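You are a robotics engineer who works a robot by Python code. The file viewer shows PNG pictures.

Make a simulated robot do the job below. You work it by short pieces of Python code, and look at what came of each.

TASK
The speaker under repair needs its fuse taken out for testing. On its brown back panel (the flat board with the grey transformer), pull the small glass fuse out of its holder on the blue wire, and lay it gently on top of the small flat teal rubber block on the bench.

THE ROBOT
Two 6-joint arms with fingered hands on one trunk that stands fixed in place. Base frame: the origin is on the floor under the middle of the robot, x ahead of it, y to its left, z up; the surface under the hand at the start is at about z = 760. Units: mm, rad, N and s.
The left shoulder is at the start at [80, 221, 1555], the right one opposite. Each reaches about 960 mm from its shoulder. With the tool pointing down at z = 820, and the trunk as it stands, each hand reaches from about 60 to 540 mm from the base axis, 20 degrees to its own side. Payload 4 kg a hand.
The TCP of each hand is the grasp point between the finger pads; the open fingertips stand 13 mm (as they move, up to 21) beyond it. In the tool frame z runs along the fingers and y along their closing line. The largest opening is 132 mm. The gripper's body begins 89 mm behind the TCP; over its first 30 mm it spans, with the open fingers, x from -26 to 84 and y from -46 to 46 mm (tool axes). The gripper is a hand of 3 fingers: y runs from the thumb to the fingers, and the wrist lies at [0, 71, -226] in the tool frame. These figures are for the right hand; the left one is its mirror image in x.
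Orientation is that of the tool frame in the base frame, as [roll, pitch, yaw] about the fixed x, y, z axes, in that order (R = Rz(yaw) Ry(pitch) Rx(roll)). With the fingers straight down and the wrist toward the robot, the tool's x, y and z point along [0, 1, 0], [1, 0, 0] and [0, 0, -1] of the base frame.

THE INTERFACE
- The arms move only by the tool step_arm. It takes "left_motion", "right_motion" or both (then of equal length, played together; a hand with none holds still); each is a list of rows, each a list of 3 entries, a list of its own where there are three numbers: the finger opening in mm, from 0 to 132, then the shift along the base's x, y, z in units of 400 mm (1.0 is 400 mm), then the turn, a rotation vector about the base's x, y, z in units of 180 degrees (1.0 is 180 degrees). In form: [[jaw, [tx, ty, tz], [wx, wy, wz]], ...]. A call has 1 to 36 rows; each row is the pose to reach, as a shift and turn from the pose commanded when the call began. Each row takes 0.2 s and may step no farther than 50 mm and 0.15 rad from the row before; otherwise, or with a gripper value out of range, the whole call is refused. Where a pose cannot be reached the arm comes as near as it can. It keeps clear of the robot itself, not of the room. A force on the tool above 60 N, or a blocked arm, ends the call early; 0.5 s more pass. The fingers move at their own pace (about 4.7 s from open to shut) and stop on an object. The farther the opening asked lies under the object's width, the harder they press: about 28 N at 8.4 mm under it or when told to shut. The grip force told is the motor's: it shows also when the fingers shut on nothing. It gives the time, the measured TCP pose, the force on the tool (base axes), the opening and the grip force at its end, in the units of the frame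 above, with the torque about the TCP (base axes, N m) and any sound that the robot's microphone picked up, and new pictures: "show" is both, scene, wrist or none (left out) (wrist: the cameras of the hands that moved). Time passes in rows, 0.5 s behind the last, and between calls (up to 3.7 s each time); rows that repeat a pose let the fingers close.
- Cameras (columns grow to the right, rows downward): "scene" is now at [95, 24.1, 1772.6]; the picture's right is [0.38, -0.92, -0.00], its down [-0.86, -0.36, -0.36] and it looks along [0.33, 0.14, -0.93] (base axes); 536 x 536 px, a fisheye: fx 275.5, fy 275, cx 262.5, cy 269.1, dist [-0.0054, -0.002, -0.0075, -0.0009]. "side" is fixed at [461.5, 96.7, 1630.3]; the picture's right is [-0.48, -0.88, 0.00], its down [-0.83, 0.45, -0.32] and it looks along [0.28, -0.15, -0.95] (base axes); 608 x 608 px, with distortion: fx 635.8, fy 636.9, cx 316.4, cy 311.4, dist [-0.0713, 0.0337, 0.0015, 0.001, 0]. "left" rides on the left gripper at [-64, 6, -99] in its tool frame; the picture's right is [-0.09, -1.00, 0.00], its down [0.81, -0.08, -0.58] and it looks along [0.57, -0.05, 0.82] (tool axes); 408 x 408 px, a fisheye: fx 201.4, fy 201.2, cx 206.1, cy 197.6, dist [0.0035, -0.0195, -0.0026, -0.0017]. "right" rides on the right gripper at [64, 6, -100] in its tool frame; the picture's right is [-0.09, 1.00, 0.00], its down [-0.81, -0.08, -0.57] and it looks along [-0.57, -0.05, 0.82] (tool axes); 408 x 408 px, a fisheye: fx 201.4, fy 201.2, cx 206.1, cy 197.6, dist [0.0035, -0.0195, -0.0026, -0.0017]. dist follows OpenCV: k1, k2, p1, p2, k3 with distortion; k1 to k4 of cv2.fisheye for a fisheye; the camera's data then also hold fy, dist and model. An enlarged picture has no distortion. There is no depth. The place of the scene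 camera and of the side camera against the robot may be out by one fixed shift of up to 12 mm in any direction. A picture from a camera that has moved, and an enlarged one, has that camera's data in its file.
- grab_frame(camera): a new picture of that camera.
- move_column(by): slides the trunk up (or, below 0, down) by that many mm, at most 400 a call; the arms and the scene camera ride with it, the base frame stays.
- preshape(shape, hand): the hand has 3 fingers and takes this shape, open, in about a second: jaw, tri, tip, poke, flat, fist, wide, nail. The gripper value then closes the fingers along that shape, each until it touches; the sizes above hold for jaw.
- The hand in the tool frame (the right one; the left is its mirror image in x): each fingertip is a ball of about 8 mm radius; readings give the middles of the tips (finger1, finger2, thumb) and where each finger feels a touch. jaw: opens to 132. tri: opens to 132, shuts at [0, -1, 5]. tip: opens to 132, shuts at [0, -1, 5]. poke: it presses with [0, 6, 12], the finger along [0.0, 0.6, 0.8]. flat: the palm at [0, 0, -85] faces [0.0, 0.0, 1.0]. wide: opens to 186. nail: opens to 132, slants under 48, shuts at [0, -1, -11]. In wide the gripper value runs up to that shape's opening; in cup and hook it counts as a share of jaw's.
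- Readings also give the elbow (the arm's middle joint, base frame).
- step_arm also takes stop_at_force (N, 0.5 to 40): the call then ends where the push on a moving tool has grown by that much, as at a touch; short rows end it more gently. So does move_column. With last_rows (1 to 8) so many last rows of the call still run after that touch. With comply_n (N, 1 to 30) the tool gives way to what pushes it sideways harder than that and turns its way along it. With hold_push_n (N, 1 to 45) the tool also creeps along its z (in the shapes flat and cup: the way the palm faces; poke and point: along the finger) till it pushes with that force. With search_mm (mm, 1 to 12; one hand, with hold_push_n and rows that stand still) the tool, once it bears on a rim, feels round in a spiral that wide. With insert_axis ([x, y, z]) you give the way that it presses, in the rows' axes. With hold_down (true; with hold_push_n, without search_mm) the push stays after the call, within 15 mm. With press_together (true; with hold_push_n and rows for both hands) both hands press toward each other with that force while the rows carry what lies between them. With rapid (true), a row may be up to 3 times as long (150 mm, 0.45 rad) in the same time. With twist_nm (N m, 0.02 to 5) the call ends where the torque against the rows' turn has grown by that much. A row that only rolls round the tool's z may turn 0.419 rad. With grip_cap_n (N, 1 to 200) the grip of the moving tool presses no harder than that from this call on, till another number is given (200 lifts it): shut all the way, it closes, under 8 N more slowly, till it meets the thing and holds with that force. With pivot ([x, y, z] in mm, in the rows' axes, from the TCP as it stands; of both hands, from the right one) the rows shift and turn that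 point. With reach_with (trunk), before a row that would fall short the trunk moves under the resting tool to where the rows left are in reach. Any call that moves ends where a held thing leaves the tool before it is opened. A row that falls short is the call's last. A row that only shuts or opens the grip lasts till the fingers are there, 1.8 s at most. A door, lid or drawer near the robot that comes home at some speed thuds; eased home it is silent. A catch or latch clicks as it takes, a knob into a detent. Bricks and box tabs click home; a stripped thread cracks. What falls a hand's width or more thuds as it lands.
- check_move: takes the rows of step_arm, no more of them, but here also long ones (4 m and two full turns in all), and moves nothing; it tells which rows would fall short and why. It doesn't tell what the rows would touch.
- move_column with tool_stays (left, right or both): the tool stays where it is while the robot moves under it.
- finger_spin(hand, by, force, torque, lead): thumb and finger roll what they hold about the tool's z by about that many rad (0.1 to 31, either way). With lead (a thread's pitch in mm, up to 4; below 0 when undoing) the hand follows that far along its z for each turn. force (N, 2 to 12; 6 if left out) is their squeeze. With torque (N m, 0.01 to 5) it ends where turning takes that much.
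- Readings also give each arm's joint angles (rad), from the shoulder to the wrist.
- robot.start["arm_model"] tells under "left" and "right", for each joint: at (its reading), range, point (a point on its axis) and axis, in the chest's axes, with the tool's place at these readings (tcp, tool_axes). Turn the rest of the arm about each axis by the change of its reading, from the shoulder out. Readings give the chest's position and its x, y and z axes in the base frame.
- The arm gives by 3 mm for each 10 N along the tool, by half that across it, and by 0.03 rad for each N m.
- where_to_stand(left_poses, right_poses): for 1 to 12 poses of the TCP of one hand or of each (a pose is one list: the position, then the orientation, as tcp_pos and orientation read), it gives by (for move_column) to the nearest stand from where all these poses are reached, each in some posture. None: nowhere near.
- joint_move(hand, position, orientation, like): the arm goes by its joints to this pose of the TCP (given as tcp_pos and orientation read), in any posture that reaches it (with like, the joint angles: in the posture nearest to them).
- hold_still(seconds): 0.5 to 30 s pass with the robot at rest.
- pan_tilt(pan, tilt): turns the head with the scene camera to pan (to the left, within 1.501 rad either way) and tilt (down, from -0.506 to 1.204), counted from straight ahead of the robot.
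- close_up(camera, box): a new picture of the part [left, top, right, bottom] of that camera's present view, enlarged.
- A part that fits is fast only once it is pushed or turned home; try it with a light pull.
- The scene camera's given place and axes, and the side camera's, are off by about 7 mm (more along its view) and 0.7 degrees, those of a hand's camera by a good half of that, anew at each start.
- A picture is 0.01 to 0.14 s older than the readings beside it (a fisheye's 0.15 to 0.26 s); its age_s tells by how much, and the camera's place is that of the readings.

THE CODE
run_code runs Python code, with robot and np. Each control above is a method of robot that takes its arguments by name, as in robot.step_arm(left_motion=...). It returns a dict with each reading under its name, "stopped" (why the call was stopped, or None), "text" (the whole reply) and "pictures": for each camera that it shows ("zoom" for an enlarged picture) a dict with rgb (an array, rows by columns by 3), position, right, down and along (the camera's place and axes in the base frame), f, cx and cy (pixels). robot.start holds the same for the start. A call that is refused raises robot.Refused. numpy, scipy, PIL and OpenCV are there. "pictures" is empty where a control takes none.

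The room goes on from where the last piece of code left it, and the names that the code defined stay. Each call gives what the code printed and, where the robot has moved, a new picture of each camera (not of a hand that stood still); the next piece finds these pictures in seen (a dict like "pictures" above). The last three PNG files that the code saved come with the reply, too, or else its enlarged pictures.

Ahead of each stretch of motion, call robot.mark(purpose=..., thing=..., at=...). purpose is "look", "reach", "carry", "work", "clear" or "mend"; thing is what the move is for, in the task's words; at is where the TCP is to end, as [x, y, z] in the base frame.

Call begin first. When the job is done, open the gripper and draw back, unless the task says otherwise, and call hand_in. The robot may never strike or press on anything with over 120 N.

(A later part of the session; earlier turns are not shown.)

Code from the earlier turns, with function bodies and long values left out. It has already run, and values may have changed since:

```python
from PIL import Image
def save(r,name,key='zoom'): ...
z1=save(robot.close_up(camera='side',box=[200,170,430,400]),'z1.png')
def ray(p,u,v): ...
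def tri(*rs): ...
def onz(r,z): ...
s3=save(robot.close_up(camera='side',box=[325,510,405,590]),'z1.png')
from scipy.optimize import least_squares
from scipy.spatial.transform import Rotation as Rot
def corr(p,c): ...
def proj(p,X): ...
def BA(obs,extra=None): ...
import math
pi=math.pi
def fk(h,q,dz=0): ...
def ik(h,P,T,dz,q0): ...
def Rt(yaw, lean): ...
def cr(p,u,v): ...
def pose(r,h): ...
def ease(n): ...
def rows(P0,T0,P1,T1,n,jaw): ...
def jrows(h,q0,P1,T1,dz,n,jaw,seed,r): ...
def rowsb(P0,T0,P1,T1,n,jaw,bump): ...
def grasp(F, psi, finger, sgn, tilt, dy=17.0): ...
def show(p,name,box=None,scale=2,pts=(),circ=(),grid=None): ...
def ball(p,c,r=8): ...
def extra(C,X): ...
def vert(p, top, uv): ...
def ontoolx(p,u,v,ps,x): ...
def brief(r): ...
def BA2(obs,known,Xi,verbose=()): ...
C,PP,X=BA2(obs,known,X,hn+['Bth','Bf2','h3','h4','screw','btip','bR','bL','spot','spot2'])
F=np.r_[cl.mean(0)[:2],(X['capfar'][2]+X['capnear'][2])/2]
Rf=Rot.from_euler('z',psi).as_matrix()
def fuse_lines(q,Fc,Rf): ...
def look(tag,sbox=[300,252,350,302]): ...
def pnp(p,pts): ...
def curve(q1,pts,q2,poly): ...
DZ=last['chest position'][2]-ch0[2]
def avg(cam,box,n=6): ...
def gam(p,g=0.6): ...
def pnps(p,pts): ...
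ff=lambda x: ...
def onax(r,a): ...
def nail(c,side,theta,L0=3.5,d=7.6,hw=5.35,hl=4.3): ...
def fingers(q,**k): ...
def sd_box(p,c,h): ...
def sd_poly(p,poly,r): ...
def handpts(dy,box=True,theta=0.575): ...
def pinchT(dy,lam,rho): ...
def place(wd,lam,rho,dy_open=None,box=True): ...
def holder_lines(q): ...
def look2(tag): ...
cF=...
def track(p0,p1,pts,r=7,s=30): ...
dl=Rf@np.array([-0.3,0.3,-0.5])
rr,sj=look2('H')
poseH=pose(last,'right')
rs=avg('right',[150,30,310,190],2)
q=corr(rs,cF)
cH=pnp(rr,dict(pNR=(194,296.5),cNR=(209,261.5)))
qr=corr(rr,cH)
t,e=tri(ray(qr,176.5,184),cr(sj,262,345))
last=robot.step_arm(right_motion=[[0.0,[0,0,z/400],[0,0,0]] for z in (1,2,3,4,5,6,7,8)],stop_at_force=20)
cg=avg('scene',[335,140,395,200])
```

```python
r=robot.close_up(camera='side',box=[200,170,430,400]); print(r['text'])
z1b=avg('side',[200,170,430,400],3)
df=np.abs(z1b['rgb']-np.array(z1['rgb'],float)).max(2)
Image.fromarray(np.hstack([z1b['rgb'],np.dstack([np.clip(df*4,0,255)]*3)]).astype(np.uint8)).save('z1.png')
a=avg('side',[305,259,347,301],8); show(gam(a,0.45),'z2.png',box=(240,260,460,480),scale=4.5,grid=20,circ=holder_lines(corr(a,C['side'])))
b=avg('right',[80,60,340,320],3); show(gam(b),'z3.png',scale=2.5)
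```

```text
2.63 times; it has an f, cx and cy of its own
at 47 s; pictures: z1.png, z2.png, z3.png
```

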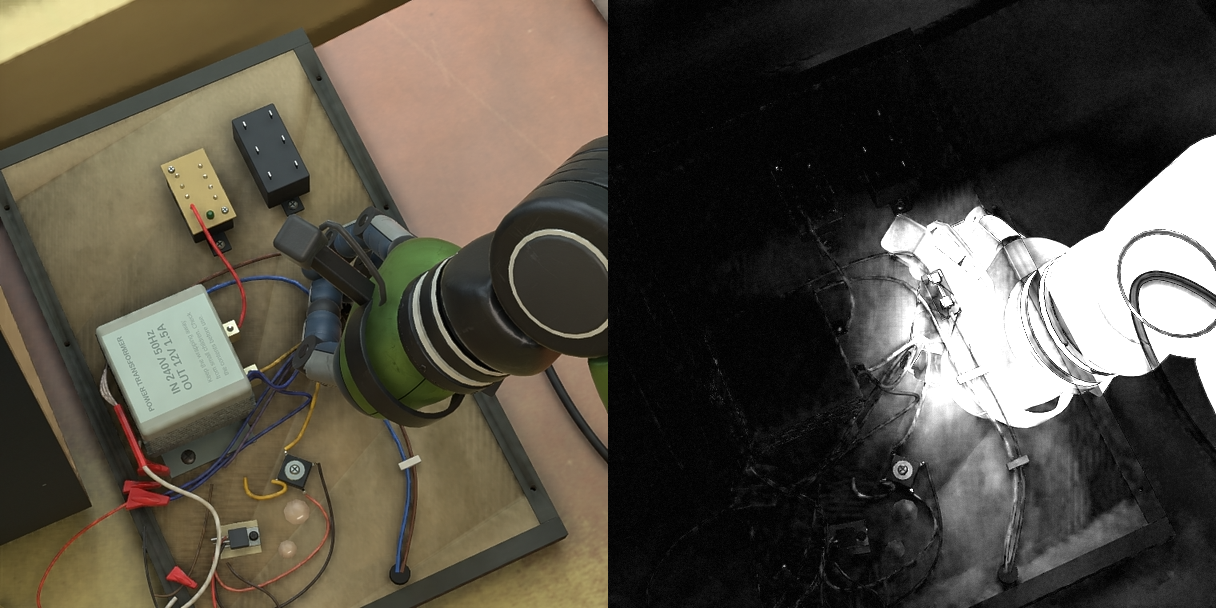

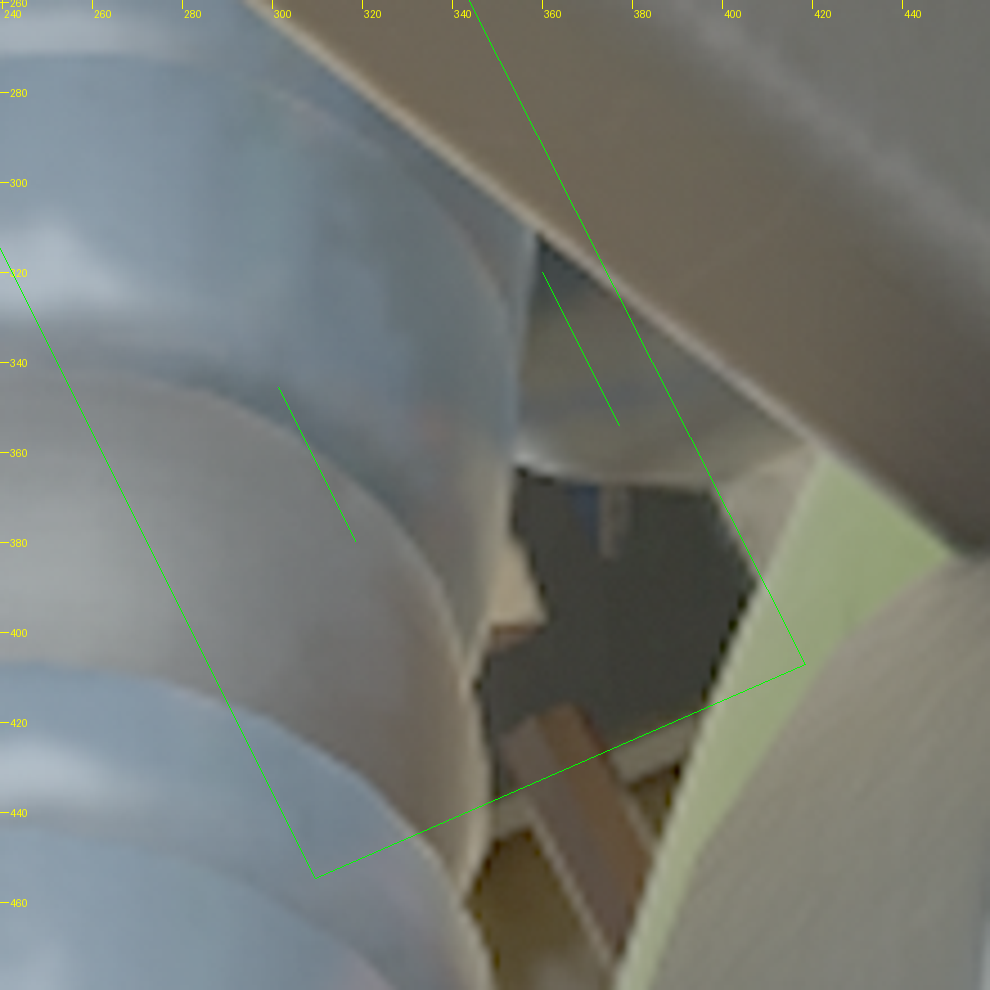

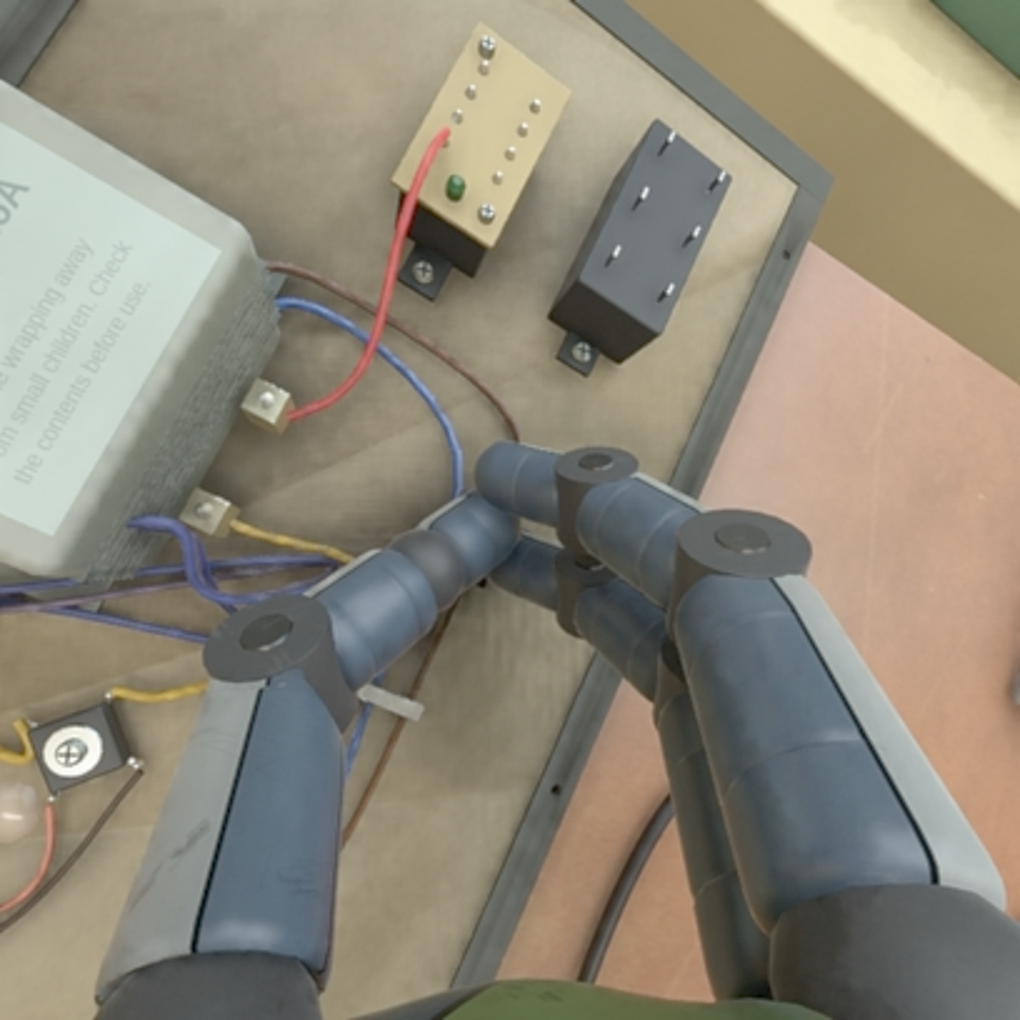

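```python
sI=a
poseI=pose(last,'right')
robot.mark(purpose='work',thing='small glass fuse',at=(poseI[0]+[0,0,5]).round(1).tolist())
last=robot.step_arm(right_motion=[[0.0,[0,0,z/400],[0,0,0]] for z in (1,2,3,4,5)],stop_at_force=10); brief(last)
def look3(tag):
    a=avg('side',[305,259,347,301],6); show(gam(a,0.45),'z1.png',box=(220,230,460,480),scale=4,grid=20,circ=holder_lines(corr(a,C['side'])))
    b=avg('right',[160,140,260,240],4); b['pose']=tag; show(gam(b,0.5),'z2.png',box=(80,90,340,330),scale=4,grid=10)
    c=avg('scene',[335,140,395,200]); show(gam(c,0.5),'z3.png',box=(200,200,360,340),scale=6,grid=20)
    return a,b,c
sJ,rJ,cJ=look3('J')
```

```text
stopped: None
time: 48.6
right_tcp_pos: [750.6, -64.2, 803.3]
right_orientation: [2.764, -0.565, 0.683]
right_contact_force: [0.5, -0.4, -0.1]
right_ft_torque: [0.01, 0.04, 0.03]
right_opening: 0.0
right_grasp_force: 6.1
right_shape: tip
right_fingertips: [[11.9, 2.4, 5.2], [-11.9, 2.1, 5.6], [0.0, -4.6, 3.1]]
right_touch: [-, [-8.5, -1.0, 10.9], -]
right_joint angles: [-0.161, 0.579, 0.0, 1.4, 0.557, -1.627, 1.089]
right_elbow: [310.5, -184.1, 902.3]
right joints allow a turn about the tool's z of: [1.745, -4.189]
chest position: [3.8, 0.8, 1196.8]
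at 49 s; pictures: scene, right, side, z1.png, z2.png, z3.png
```

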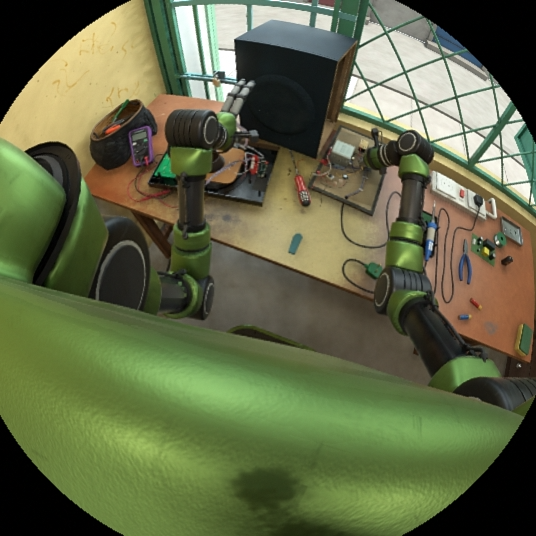

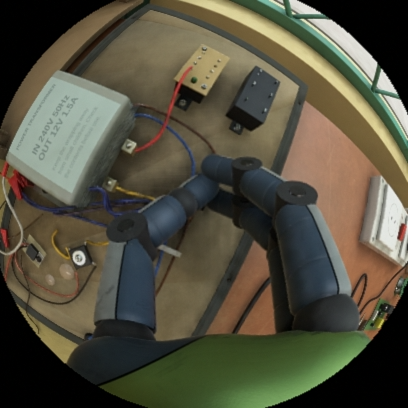

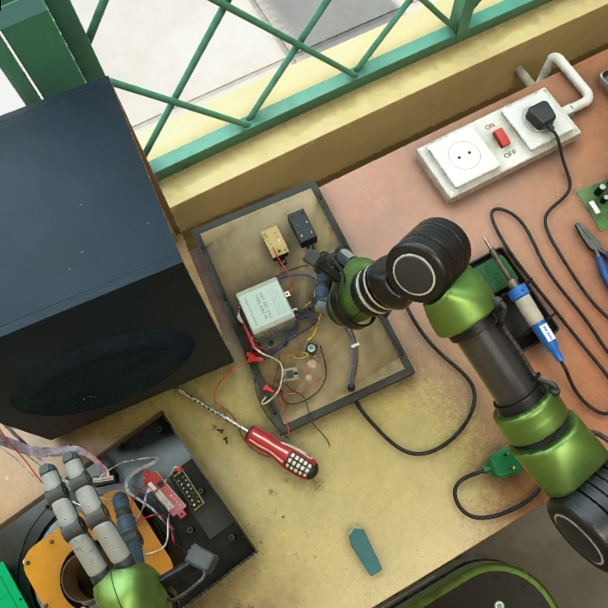

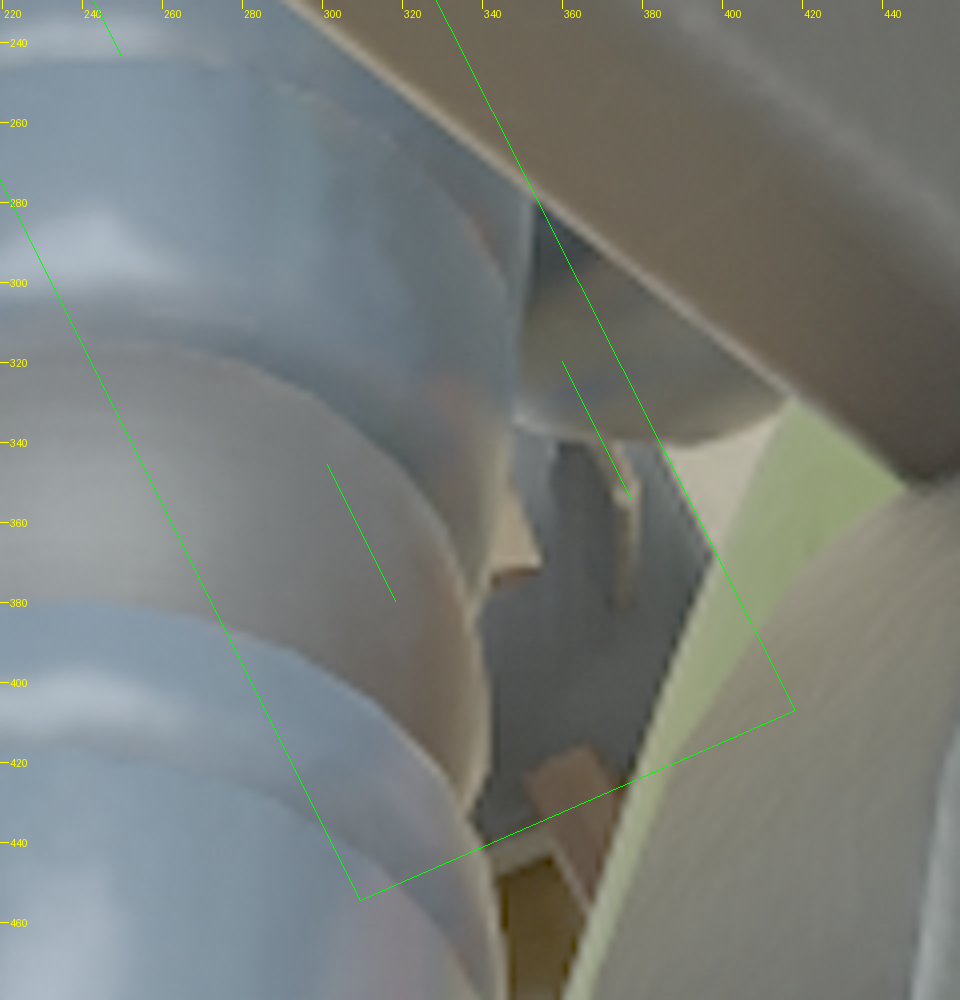

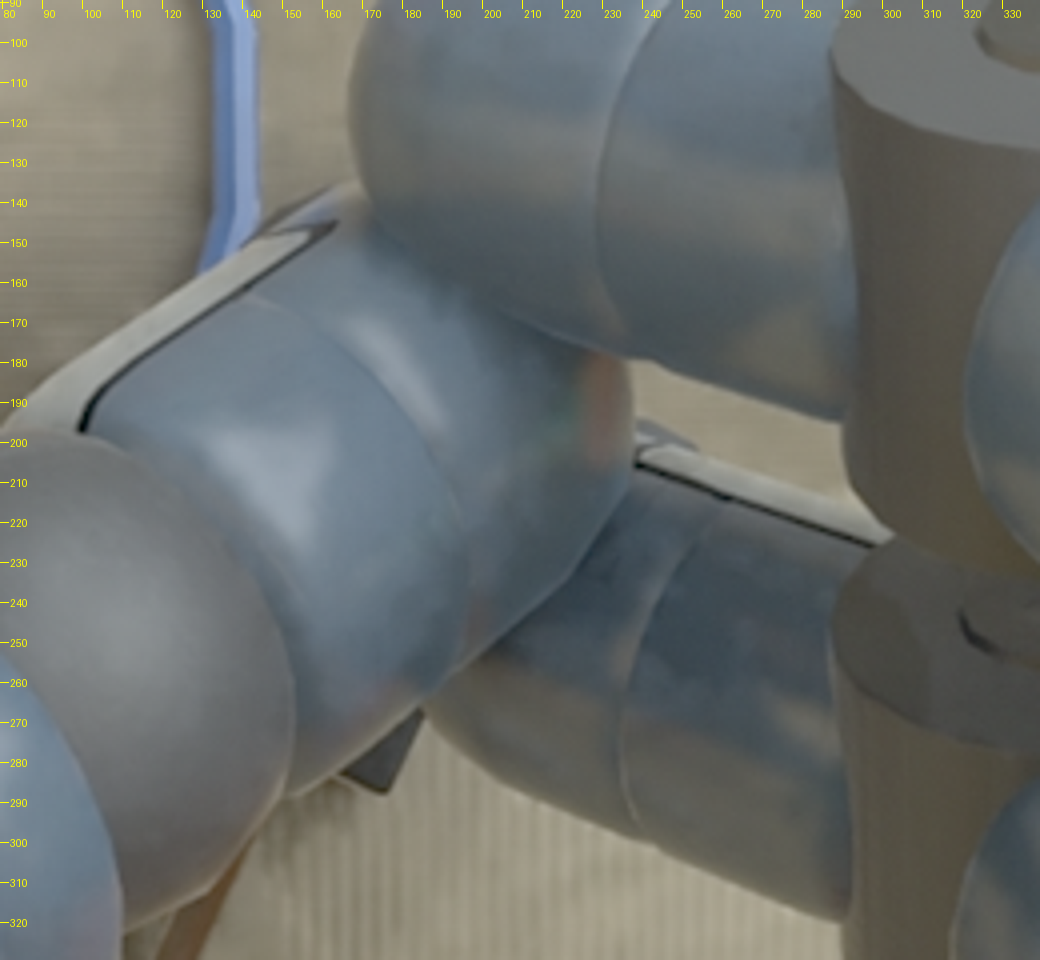

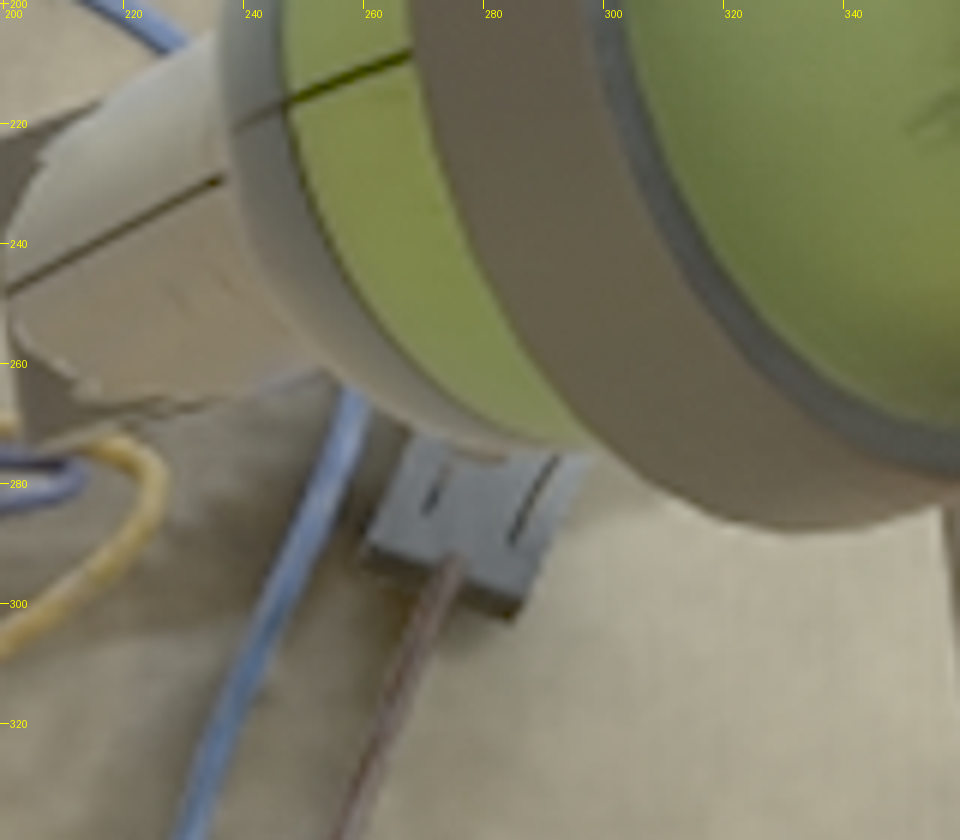

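```python
poseJ=pose(last,'right')
sJ=avg('side',[305,259,347,301],12); cJ=avg('scene',[335,140,395,200],12)
cJc=pnps(cJ,dict(pNL=(260,290),pNR=(286,298.5),screw2=(253,43),h2=(355,408),tie1=(239,352)))
qs=corr(sJ,C['side']); qc=corr(cJ,cJc)
cJr=pnp(rJ,dict(pNR=(176.5,288.5))); qr=corr(rJ,cJr)
o,d=ray(qr,186.5,185); thJ=o+d*124; o,d=ray(qr,228,243); f2J=o+d*131.5
print('thumb',ff(thJ),'f2',ff(f2J),[ff(poseJ[0]+poseJ[1]@t) for t in last['right_fingertips']],'touch',ff(poseJ[0]+poseJ[1]@[-8.3,-0.8,10.75]))
def fz(x):
    R=Rf@Rot.from_euler('ZY',[x[3],-x[4]]).as_matrix(); return F+Rf@x[:3],R
def ring(q,c,R,a): return np.array([proj(q,c+R@[a,2.5*math.cos(t),2.5*math.sin(t)]) for t in np.linspace(0,2*pi,241)])
def dpoly(P,uv):
    a,b=P[:-1],P[1:]; t=np.clip(((uv-a)*(b-a)).sum(1)/((b-a)**2).sum(1),0,1); return np.linalg.norm(uv-a-t[:,None]*(b-a),axis=1).min()
def res(x):
    c,R=fz(x); r0=ring(qs,c,R,-10); out=[]
    out+=[dpoly(r0[:121],np.array(uv))/0.7 for uv in ((343,373.3),(349,371.5))]
    out+=[dpoly(r0[120:],np.array(uv))/0.7 for uv in ((343,377.5),(349,375))]
    out+=[dpoly(r0,np.array((354.8,371.3)))/0.7]
    ax=proj(qs,c)-proj(qs,c-10*R[:,0]); n=np.array([-ax[1],ax[0]])/np.linalg.norm(ax)
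    out+=[((r0@n).max()-np.array(uv)@n)/0.7 for uv in ((347.3,351),(351,361),(354.7,370))]
    r1_=ring(qc,c,R,-10); out+=[(r1_[:,1].max()-276.7)/0.7,(r1_[r1_[:,1].argmax(),0]-279)/2]
    out+=[(np.linalg.norm(np.cross(f2J-c,R[:,0]))-9.7)/0.8]
    return np.array(out)
for x0 in ([-2,0,9,-0.1,0.25],[-1,0,8,0,0.15],[-3,0,10,-0.2,0.35]):
    s=least_squares(res,x0); c,R=fz(s.x); print(s.x,round(s.cost,2),'to thumb',np.linalg.norm(np.cross(thJ-c,R[:,0])).round(1),R.T@(thJ-c),R.T@(f2J-c))
show(gam(sJ,0.45),'z1.png',box=(290,290,410,410),scale=8,grid=10,circ=fuse_lines(qs,c,R))
show(gam(cJ,0.5),'z2.png',box=(245,250,315,310),scale=12,grid=10,circ=fuse_lines(qc,c,R))
```

```text
pnp [-2.366 -2.48   3.613 -0.003 -0.001 -0.004] 5.390828440633641
pnp [-1.163 -0.542  0.002  0.001 -0.001  0.   ] 0.30774768448131745
thumb [ 0.17  4.9  16.76] f2 [-4.13 -6.91 10.97] [array([10.7 ,  5.53, 25.54]), array([-3.9 , -7.9 , 12.39]), array([-1.37,  4.23, 18.63])] touch [ 0.07 -3.11  9.37]
[-1.004  1.551  7.153 -0.06   0.246] 0.45 to thumb 9.7 [3.283 3.41  9.077] [-1.6   -8.631  4.34 ]
[-1.004  1.551  7.153 -0.06   0.246] 0.45 to thumb 9.7 [3.283 3.41  9.077] [-1.6   -8.631  4.34 ]
[-1.004  1.551  7.153 -0.06   0.246] 0.45 to thumb 9.7 [3.283 3.41  9.077] [-1.6   -8.631  4.34 ]
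at 49 s; pictures: z1.png, z2.png
```

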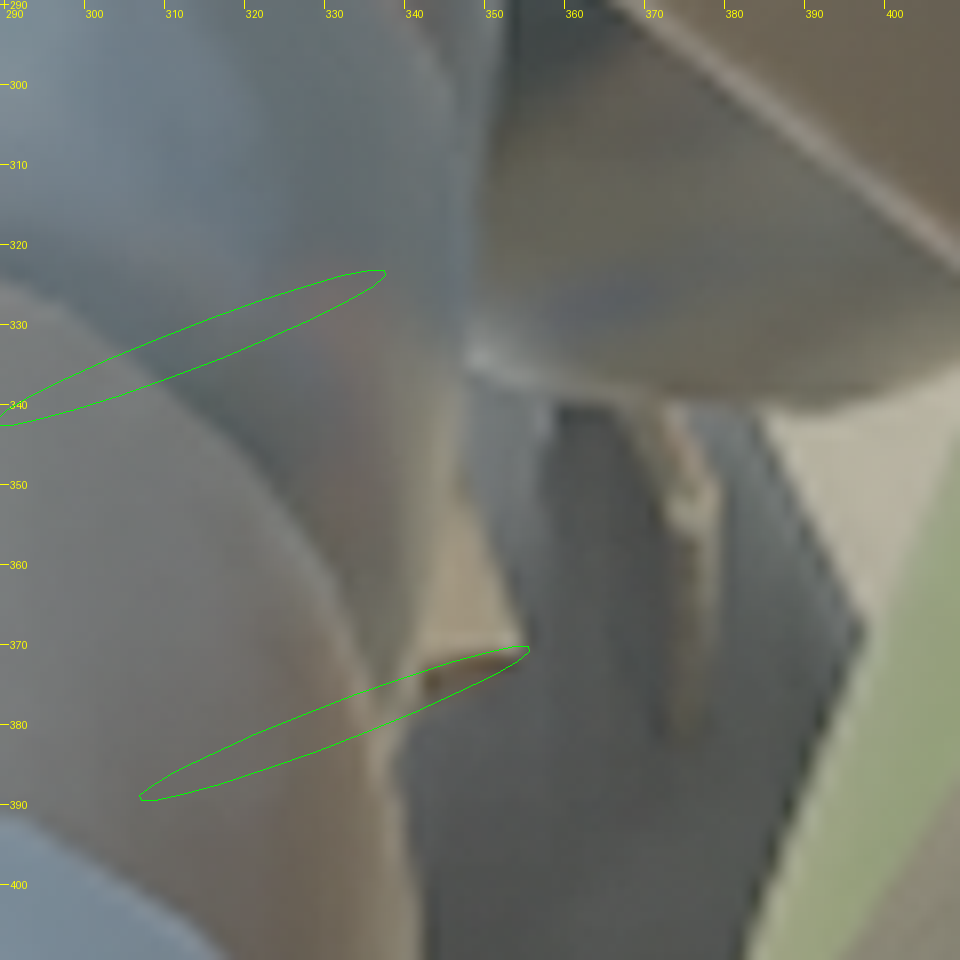

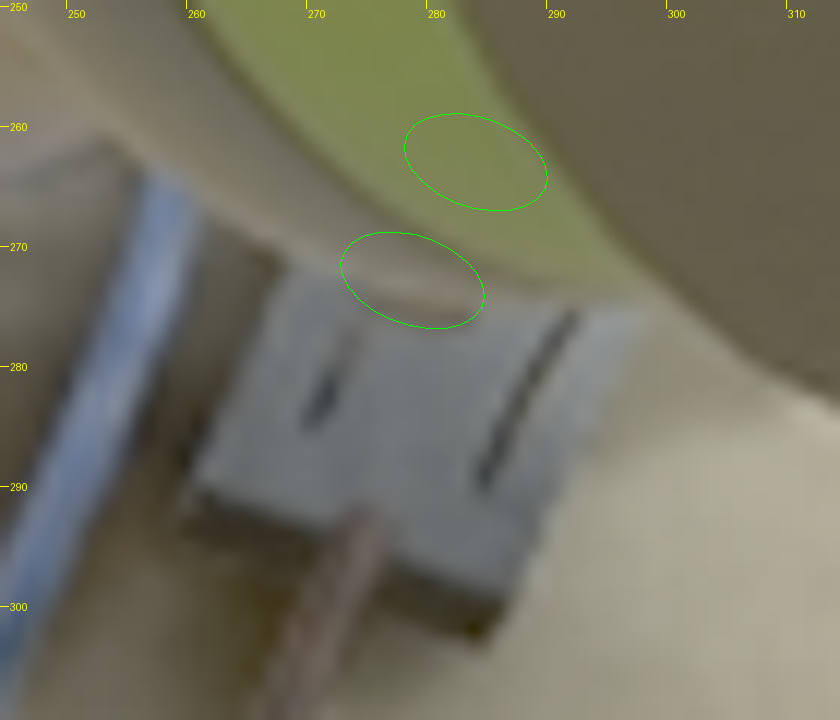

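```python
cfz,Rfz=c,R
TJ=poseJ[1]
tt=np.array([0,-4.6,3.6]); t2=np.array([-12,2.1,5.4]); t1=np.array([12,2.3,5.0])
PJ=((thJ-TJ@tt)+(f2J-TJ@t2))/2; print('TCP by vision',PJ,'read',poseJ[0])
c_t=TJ.T@(cfz-PJ); a_t=TJ.T@Rfz[:,0]; print('fuse in tool',c_t,a_t)
def hp(dopen=0,theta=0.66):
    out={}
    for n,c0,s in (('th',tt,-1),('f2',t2,1),('f1',t1,1)):
        c=c0+[0,s*dopen,0]; a=np.array([0,-s*math.sin(theta),math.cos(theta)]); nn=np.array([0,s*math.cos(theta),math.sin(theta)])
        out[n]=(np.array([c-a*t for t in (0,24)]),7.6)
        out[n+'_nail']=(np.array([c+a*L+nn*7.7+[x,0,0] for L in (-0.8,7.6) for x in (-5.35,5.35)]),0)
    out['knuckle']=(np.array([[-10,-40,-44],[10,-40,-44.]]),12)
    return out
print('thumb nail corners in fuse frame',[(Rfz.T@(PJ+TJ@p-cfz)).round(1) for p in hp()['th_nail'][0]])
def placeT(yaw,roll): return (Rot.from_euler('z',yaw)*Rot.from_euler('x',roll)).as_matrix()@Rfz.T@TJ
for roll in (0,-0.15,-0.25,-0.35,-0.45):
    T=placeT(0,roll); print(roll,'y',T[:,1].round(2),{n:round(float(((p-c_t)@T.T)[:,2].min()-r),1) for n,(p,r) in hp().items()})
blk=np.array([onz(cr(s3,u,v),763.3) for u,v in [(214,123),(288,134),(432,447),(345,500),(199,266),(181,185)]]); print(blk.round(1))
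B=np.array([408,70.8,763.3+2.5])
for yaw in (-1.57,-1.2,-0.95,-0.5,0,0.5,0.95):
    T=placeT(yaw,-0.28); P=B-T@c_t
    q,e=ik('right',P,T,DZ,[-0.6,0.1,0,2,0.4,-1.5,1.5]); q2,e2=ik('right',P+[0,0,80],T,DZ,q)
    print(yaw,Rot.from_matrix(T).as_euler('xyz').round(2),q.round(2),round(e,1),round(e2,1),'scene dir',(T.T@(qc['position']-B)/np.linalg.norm(qc['position']-B)).round(2),'side dir',(T.T@(qs['position']-B)/np.linalg.norm(qs['position']-B)).round(2))
```

```text
TCP by vision [751.255 -63.393 801.799] read [750.6 -64.2 803.3]
fuse in tool [-7.521 -4.946 10.546] [0.695 0.597 0.401]
thumb nail corners in fuse frame [array([-3.4,  5.9,  2.4]), array([ 4.1, 12.5,  6.4]), array([ 2.4,  2.6, -2.8]), array([9.8, 9.1, 1.2])]
0 y [ 0.6  -0.78  0.17] {'th': 1.6, 'th_nail': -2.8, 'f2': -3.4, 'f2_nail': -7.3, 'f1': 6.1, 'f1_nail': 2.1, 'knuckle': 30.7}
-0.15 y [ 0.6  -0.75  0.29] {'th': 1.0, 'th_nail': -3.2, 'f2': -2.1, 'f2_nail': -5.5, 'f1': 5.1, 'f1_nail': 1.7, 'knuckle': 27.2}
-0.25 y [ 0.6  -0.72  0.36] {'th': 0.4, 'th_nail': -3.4, 'f2': -1.4, 'f2_nail': -4.1, 'f1': 4.2, 'f1_nail': 1.5, 'knuckle': 24.4}
-0.35 y [ 0.6  -0.68  0.43] {'th': -0.2, 'th_nail': -3.5, 'f2': -0.6, 'f2_nail': -2.8, 'f1': 3.3, 'f1_nail': 1.2, 'knuckle': 21.2}
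-0.45 y [ 0.6  -0.63  0.49] {'th': -0.9, 'th_nail': -3.6, 'f2': 0.0, 'f2_nail': -1.4, 'f1': 2.2, 'f1_nail': 0.9, 'knuckle': 17.7}
[[438.   68.7 763.3]
 [430.1  58.2 763.3]
 [374.2  62.1 763.3]
 [374.1  79.4 763.3]
 [418.8  82.7 763.3]
 [431.8  78.8 763.3]]
-1.57 [ 2.74 -0.2  -0.79] [-0.81  0.32  0.    1.84 -0.19 -1.85  3.  ] 12.2 10.4 scene dir [-0.09  0.7  -0.71] side dir [ 0.21  0.32 -0.93]
-1.2 [ 2.74 -0.2  -0.42] [-0.83  0.28  0.    1.89 -0.08 -1.82  2.75] 0.0 6.1 scene dir [-0.2   0.59 -0.78] side dir [ 0.23  0.32 -0.92]
-0.95 [ 2.74 -0.2  -0.17] [-0.83  0.26  0.    1.93  0.   -1.83  2.54] 0.0 7.7 scene dir [-0.25  0.5  -0.83] side dir [ 0.24  0.33 -0.91]
-0.5 [ 2.74 -0.2   0.28] [-0.82  0.21  0.    1.99  0.17 -1.88  2.15] 0.0 18.0 scene dir [-0.27  0.32 -0.91] side dir [ 0.26  0.36 -0.9 ]
0 [ 2.74 -0.2   0.78] [-0.78  0.17  0.    2.04  0.33 -2.    1.71] 0.0 37.9 scene dir [-0.19  0.12 -0.98] side dir [ 0.26  0.39 -0.88]
0.5 [ 2.74 -0.2   1.28] [-0.73  0.08  0.    2.1   0.4  -2.01  1.21] 28.2 63.6 scene dir [-0.02 -0.02 -1.  ] side dir [ 0.24  0.42 -0.87]
0.95 [ 2.74 -0.2   1.73] [-0.69 -0.    0.    2.13  0.37 -2.01  0.72] 55.0 88.5 scene dir [ 0.18 -0.08 -0.98] side dir [ 0.22  0.44 -0.87]
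at 49 s; pictures: none, as the robot has not moved
```

```python
Tp=placeT(-1.3,-0.29); B=np.array([414,70.8,763.3+2.5]); Pp=B-Tp@c_t
w=Rot.from_matrix(Tp@TJ.T).as_rotvec(); d=Pp+[0,0,12]-PJ
print(Pp,np.linalg.norm(w),d)
m=[[0.0,[0,0,z/400],[0,0,0]] for z in (2,5,9)]
n=30; t=np.arange(1,n+1)/n; s=0.15*t+0.85*(0.5-0.5*np.cos(pi*t))
sm=lambda x:(lambda y:y*y*(3-2*y))(np.clip(x,0,1))
for ti,si in zip(t,s):
    up=9+11*math.sin(min(ti/0.17,1)*pi/2); k=sm((ti-0.52)/0.48); z=up*(1-k)+d[2]*k
    m.append([0.0,[d[0]*si/400,d[1]*si/400,z/400],(w*si/pi).tolist()])
for x in m[::3]:
    P=PJ+np.array(x[1])*400; T=Rot.from_rotvec(np.array(x[2])*pi).as_matrix()@TJ
    q,e=ik('right',P,T,DZ,[-0.4,0.4,0,1.7,0.3,-1.7,1.8]); print((P+T@c_t).round(),(P+T@[0,-40,-44]).round(),q.round(2),round(e,1))
print(robot.check_move(right_motion=m)['text'])
```

```text
[418.351  67.905 778.642] 1.2591103884079764 [-332.904  131.298  -11.157]
[751. -63. 790.] [707. -31. 826.] [-0.16  0.59  0.    1.37  0.55 -1.62  1.08] 0.0
[748. -62. 800.] [705. -29. 836.] [-0.17  0.59  0.    1.4   0.55 -1.64  1.11] 0.0
[732. -55. 807.] [691. -20. 844.] [-0.19  0.57  0.    1.48  0.52 -1.66  1.21] 0.0
[702. -44. 808.] [666.  -5. 846.] [-0.25  0.52  0.    1.58  0.46 -1.67  1.38] 0.0
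[662. -28. 808.] [634.  16. 847.] [-0.33  0.46  0.    1.68  0.38 -1.68  1.59] 0.0
[615. -10. 808.] [597.  39. 848.] [-0.42  0.42  0.    1.77  0.27 -1.7   1.84] 0.0
[565.  10. 808.] [558.  61. 849.] [-0.53  0.39  0.    1.84  0.15 -1.75  2.09] 0.0
[517.  29. 804.] [521.  81. 844.] [-0.62  0.37  0.    1.87  0.05 -1.79  2.33] 0.0
[475.  46. 796.] [488.  97. 835.] [-0.71  0.35  0.    1.88 -0.03 -1.82  2.53] 0.0
[441.  60. 786.] [463. 108. 824.] [-0.77  0.34  0.    1.87 -0.08 -1.84  2.69] 0.0
[420.  68. 779.] [446. 115. 817.] [-0.8   0.33  0.    1.87 -0.1  -1.85  2.79] 0.0
every row is in reach
right fingertips at the last pose, as now bent (base frame): [[426.0, 58.0, 792.0], [406.0, 70.0, 787.0], [420.0, 70.0, 789.0]]
at 49 s; pictures: scene, side
```

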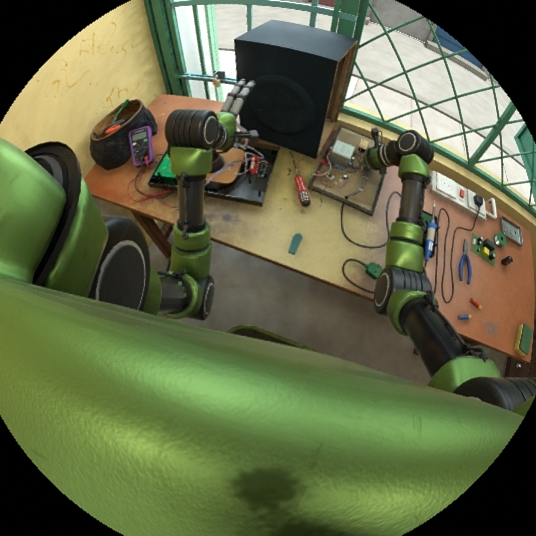

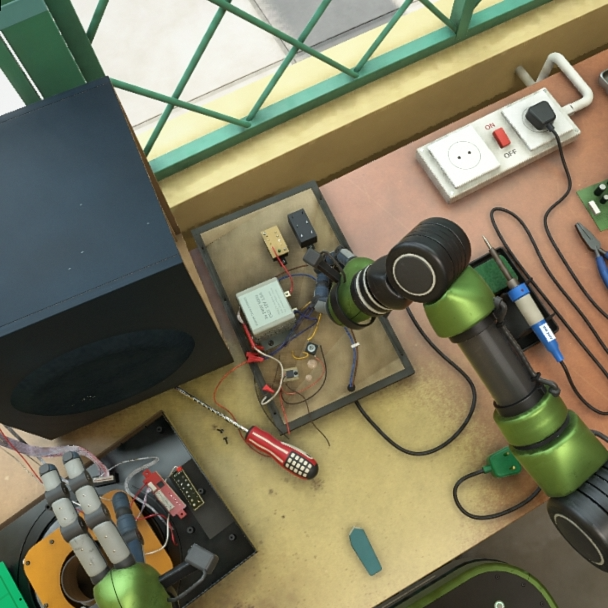

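```python
robot.mark(purpose='carry',thing='small glass fuse',at=Pp.round(1).tolist())
last=robot.step_arm(right_motion=m); brief(last)
poseK=pose(last,'right')
rK=avg('right',[130,110,290,270],3); rK['pose']='K'
q=corr(rK,C['right']); show(gam(rK,0.7),'z1.png',scale=2.5,grid=20,circ=[[proj(q,p) for p in list(blk)+[blk[0]]]])
sK=avg('side',[305,259,347,301],1); sK2=avg('side',[315,500,415,600],2)
Image.fromarray(np.hstack([sK['rgb'],gam(sK2,0.7)['rgb']]).astype(np.uint8)).save('z2.png')
cK=avg('scene',[275,215,320,260],3); show(gam(cK,0.6),'z3.png',scale=1.8,grid=20)
```

```text
stopped: None
time: 55.5
right_tcp_pos: [417.5, 68.2, 791.5]
right_orientation: [2.734, -0.191, -0.512]
right_contact_force: [-0.3, 0.0, -0.4]
right_ft_torque: [-0.01, 0.01, -0.02]
right_opening: 0.0
right_grasp_force: 6.5
right_shape: tip
right_fingertips: [[11.9, 2.4, 5.2], [-11.9, 2.1, 5.6], [0.0, -4.6, 3.1]]
right_touch: [-, [-8.6, -1.3, 11.0], -]
right_joint angles: [-0.82, 0.321, 0.0, 1.88, -0.113, -1.868, 2.82]
right_elbow: [184.2, -107.6, 854.6]
right joints allow a turn about the tool's z of: [0.175, -0.524]
chest position: [2.3, 1.8, 1197.5]
at 55 s; pictures: scene, right, side, z1.png, z2.png, z3.png
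```

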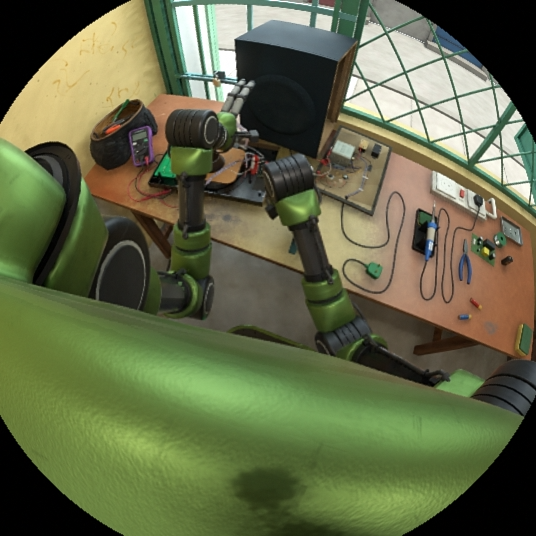

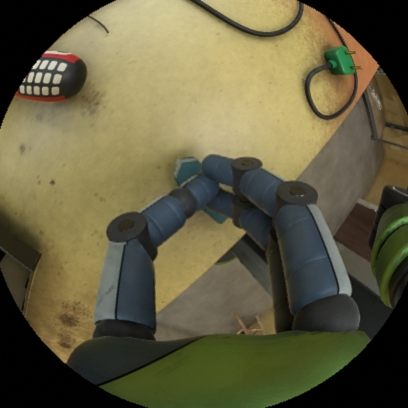

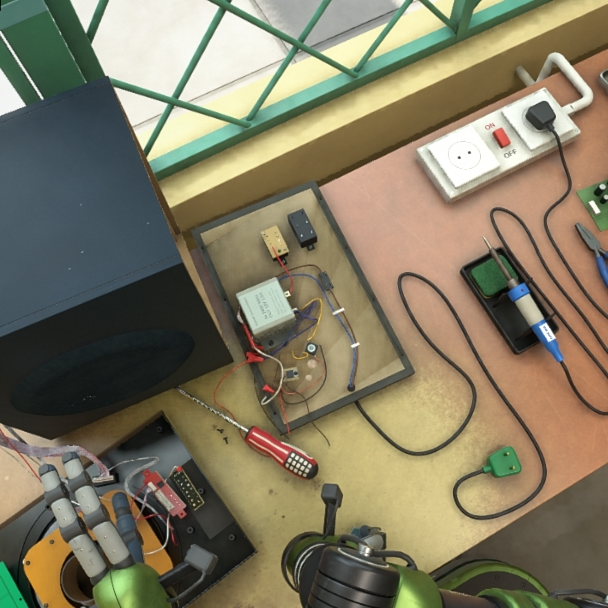

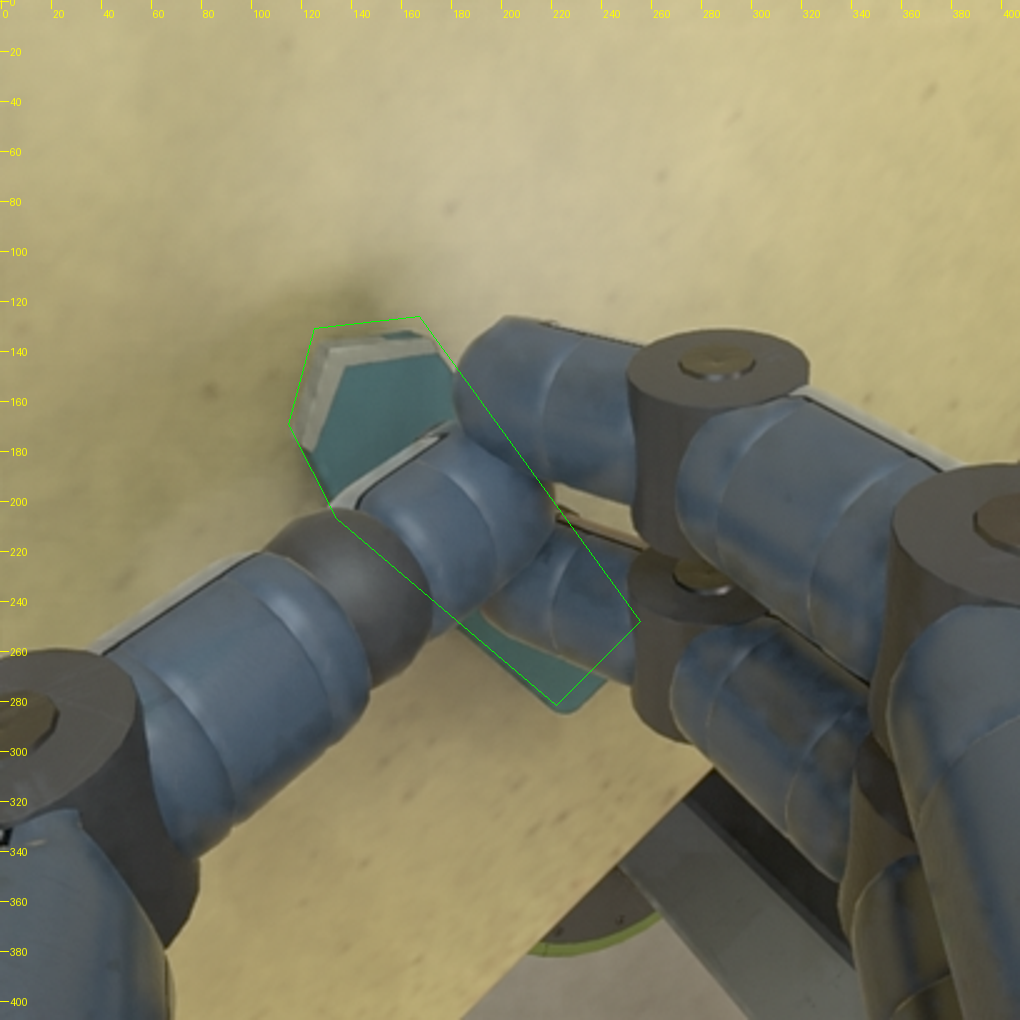

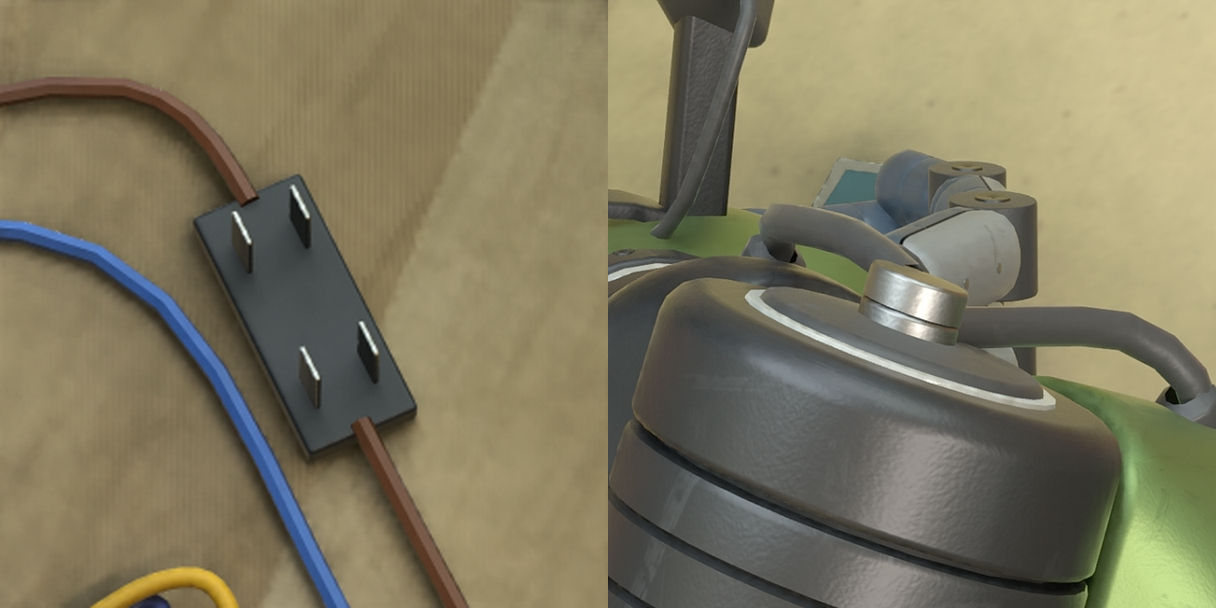

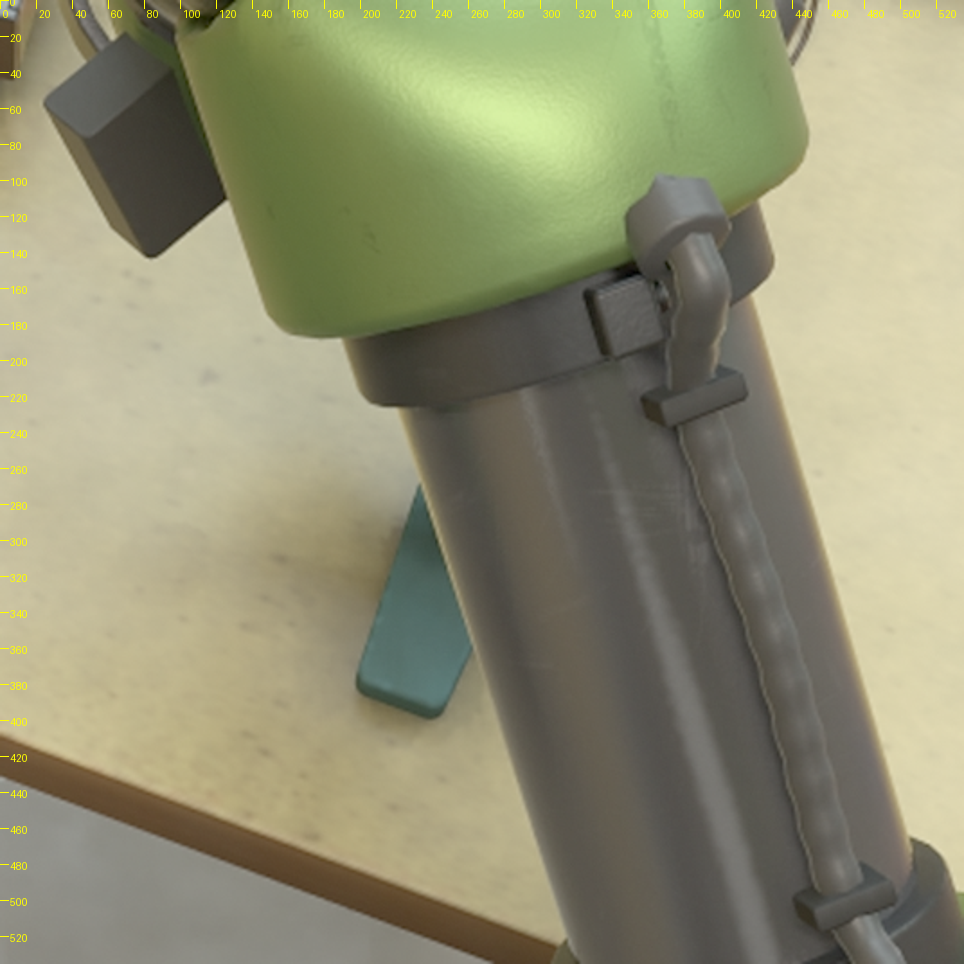

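```python
qK=corr(rK,C['right']); qJ=corr(rJ,cJr)
Rc=lambda q:np.array([q['right'],q['down'],q['along']]).T
toK=lambda p:qK['position']+Rc(qK)@(Rc(qJ).T@(p-qJ['position']))
fK=toK(cfz); print('fuse now',fK,'axis',toK(cfz+Rfz[:,0])-fK,'by reading',poseK[0]+poseK[1]@c_t)
for n,a,b in (('btip',(137.5,146),(222,136)),('bR',(174,141),(289,146)),('bL',(124,181),(186,192)),('near',(225,286.5),(345,500))):
    print(n,tri(ray(qK,*a),cr(s3,*b)),[onz(ray(qK,*a),z).round(1) for z in (763.3,766,768)],onz(cr(s3,*b),763.3).round(1))
print('spot',tri(ray(qK,84,155),cr(s3,132,140)))
uvs=np.array([(137.5,146),(174,141),(124,181),(225,286.5)]); M=np.array([onz(cr(s3,*b),763.3) for b in ((222,136),(289,146),(186,192),(345,500))])
s=least_squares(lambda t:np.concatenate([proj(qK,p+t)-uv for p,uv in zip(M,uvs)]),np.zeros(3)); print('block shift',s.x,s.fun.round(1)); tb=s.x
```

```text
fuse now [411.594  70.43  777.412] axis [ 0.273 -0.962  0.006] by reading [413.166  71.049 778.641]
btip (array([435.648,  69.471, 774.505]), [0.506291298070653, 0.5062912980706438]) [array([432.1,  69.1, 763.3]), array([433. ,  69.3, 766. ]), array([433.6,  69.4, 768. ])] [435.4  68.5 763.3]
bR (array([428.408,  60.167, 771.466]), [0.7283661188466913, 0.7283661188467174]) [array([425.3,  59.6, 763.3]), array([426.2,  60. , 766. ]), array([427. ,  60.3, 768. ])] [428.3  59.1 763.3]
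bL (array([430.769,  79.154, 773.784]), [0.2140781180300148, 0.21407811803002078]) [array([427.2,  79.3, 763.3]), array([428.1,  79.3, 766. ]), array([428.8,  79.3, 768. ])] [430.4  78.6 763.3]
near (array([374.458,  79.672, 767.   ]), [0.16059920380986473, 0.1605992038099061]) [array([371.6,  79.8, 763.3]), array([373.7,  79.8, 766. ]), array([375.2,  79.8, 768. ])] [374.1  79.4 763.3]
spot (array([442.472,  82.538, 768.297]), [0.274568193749273, 0.2745681937492567])
block shift [-3.68   0.449 -1.456] [-0.2 -0.  -0.2  0.5  0.3 -0.6  0.1  0.2]
at 55 s; pictures: none, as the robot has not moved
```

```python
zs=np.cumsum([1.2,1.6,1.6,1.3,1.0,0.8,0.7]+[0.5]*17)
m=[[0.0,[-1.0*min(z/5,1)/400,0.7*min(z/5,1)/400,-z/400],[0,0,0]] for z in zs]
robot.mark(purpose='carry',thing='small glass fuse',at=(poseK[0]+[-1,0.7,-12.5]).round(1).tolist())
last=robot.step_arm(right_motion=m,stop_at_force=1.5); brief(last); print(zs)
poseL=pose(last,'right')
rL=avg('right',[130,110,290,270],3); rL['pose']='L'
q=corr(rL,C['right']); show(gam(rL,0.7),'z1.png',scale=2.5,grid=20,circ=[[proj(q,p+tb) for p in list(blk)+[blk[0]]]])
sL=avg('side',[315,500,415,600],2); show(gam(sL,0.7),'z2.png',scale=1.3)
```

```text
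stopped: stopped in row 17 (right hand): the force on the tool changed by as much as was asked; the commanded pose now lies on the row's line, as far along as the tool got
time: 59.4
right_tcp_pos: [415.2, 70.7, 782.8]
right_orientation: [2.734, -0.189, -0.512]
right_contact_force: [-0.3, 0.1, -0.2]
right_ft_torque: [0.01, 0.0, 0.02]
right_opening: 0.0
right_grasp_force: 7.6
right_shape: tip
right_fingertips: [[11.9, 2.4, 5.2], [-11.9, 2.1, 5.6], [0.0, -4.6, 3.1]]
right_touch: [-, [-6.7, 0.2, 12.2], -]
right_joint angles: [-0.826, 0.307, 0.0, 1.869, -0.115, -1.845, 2.829]
right_elbow: [184.8, -112.1, 849.7]
right joints allow a turn about the tool's z of: [0.175, -0.524]
chest position: [2.4, 1.7, 1197.5]
stopped in row 17 (right hand): the force on the tool changed by as much as was asked; the commanded pose now lies on the row's line, as far along as the tool got
[ 1.2  2.8  4.4  5.7  6.7  7.5  8.2  8.7  9.2  9.7 10.2 10.7 11.2 11.7
 12.2 12.7 13.2 13.7 14.2 14.7 15.2 15.7 16.2 16.7]
at 59 s; pictures: scene, right, side, z1.png, z2.png
```

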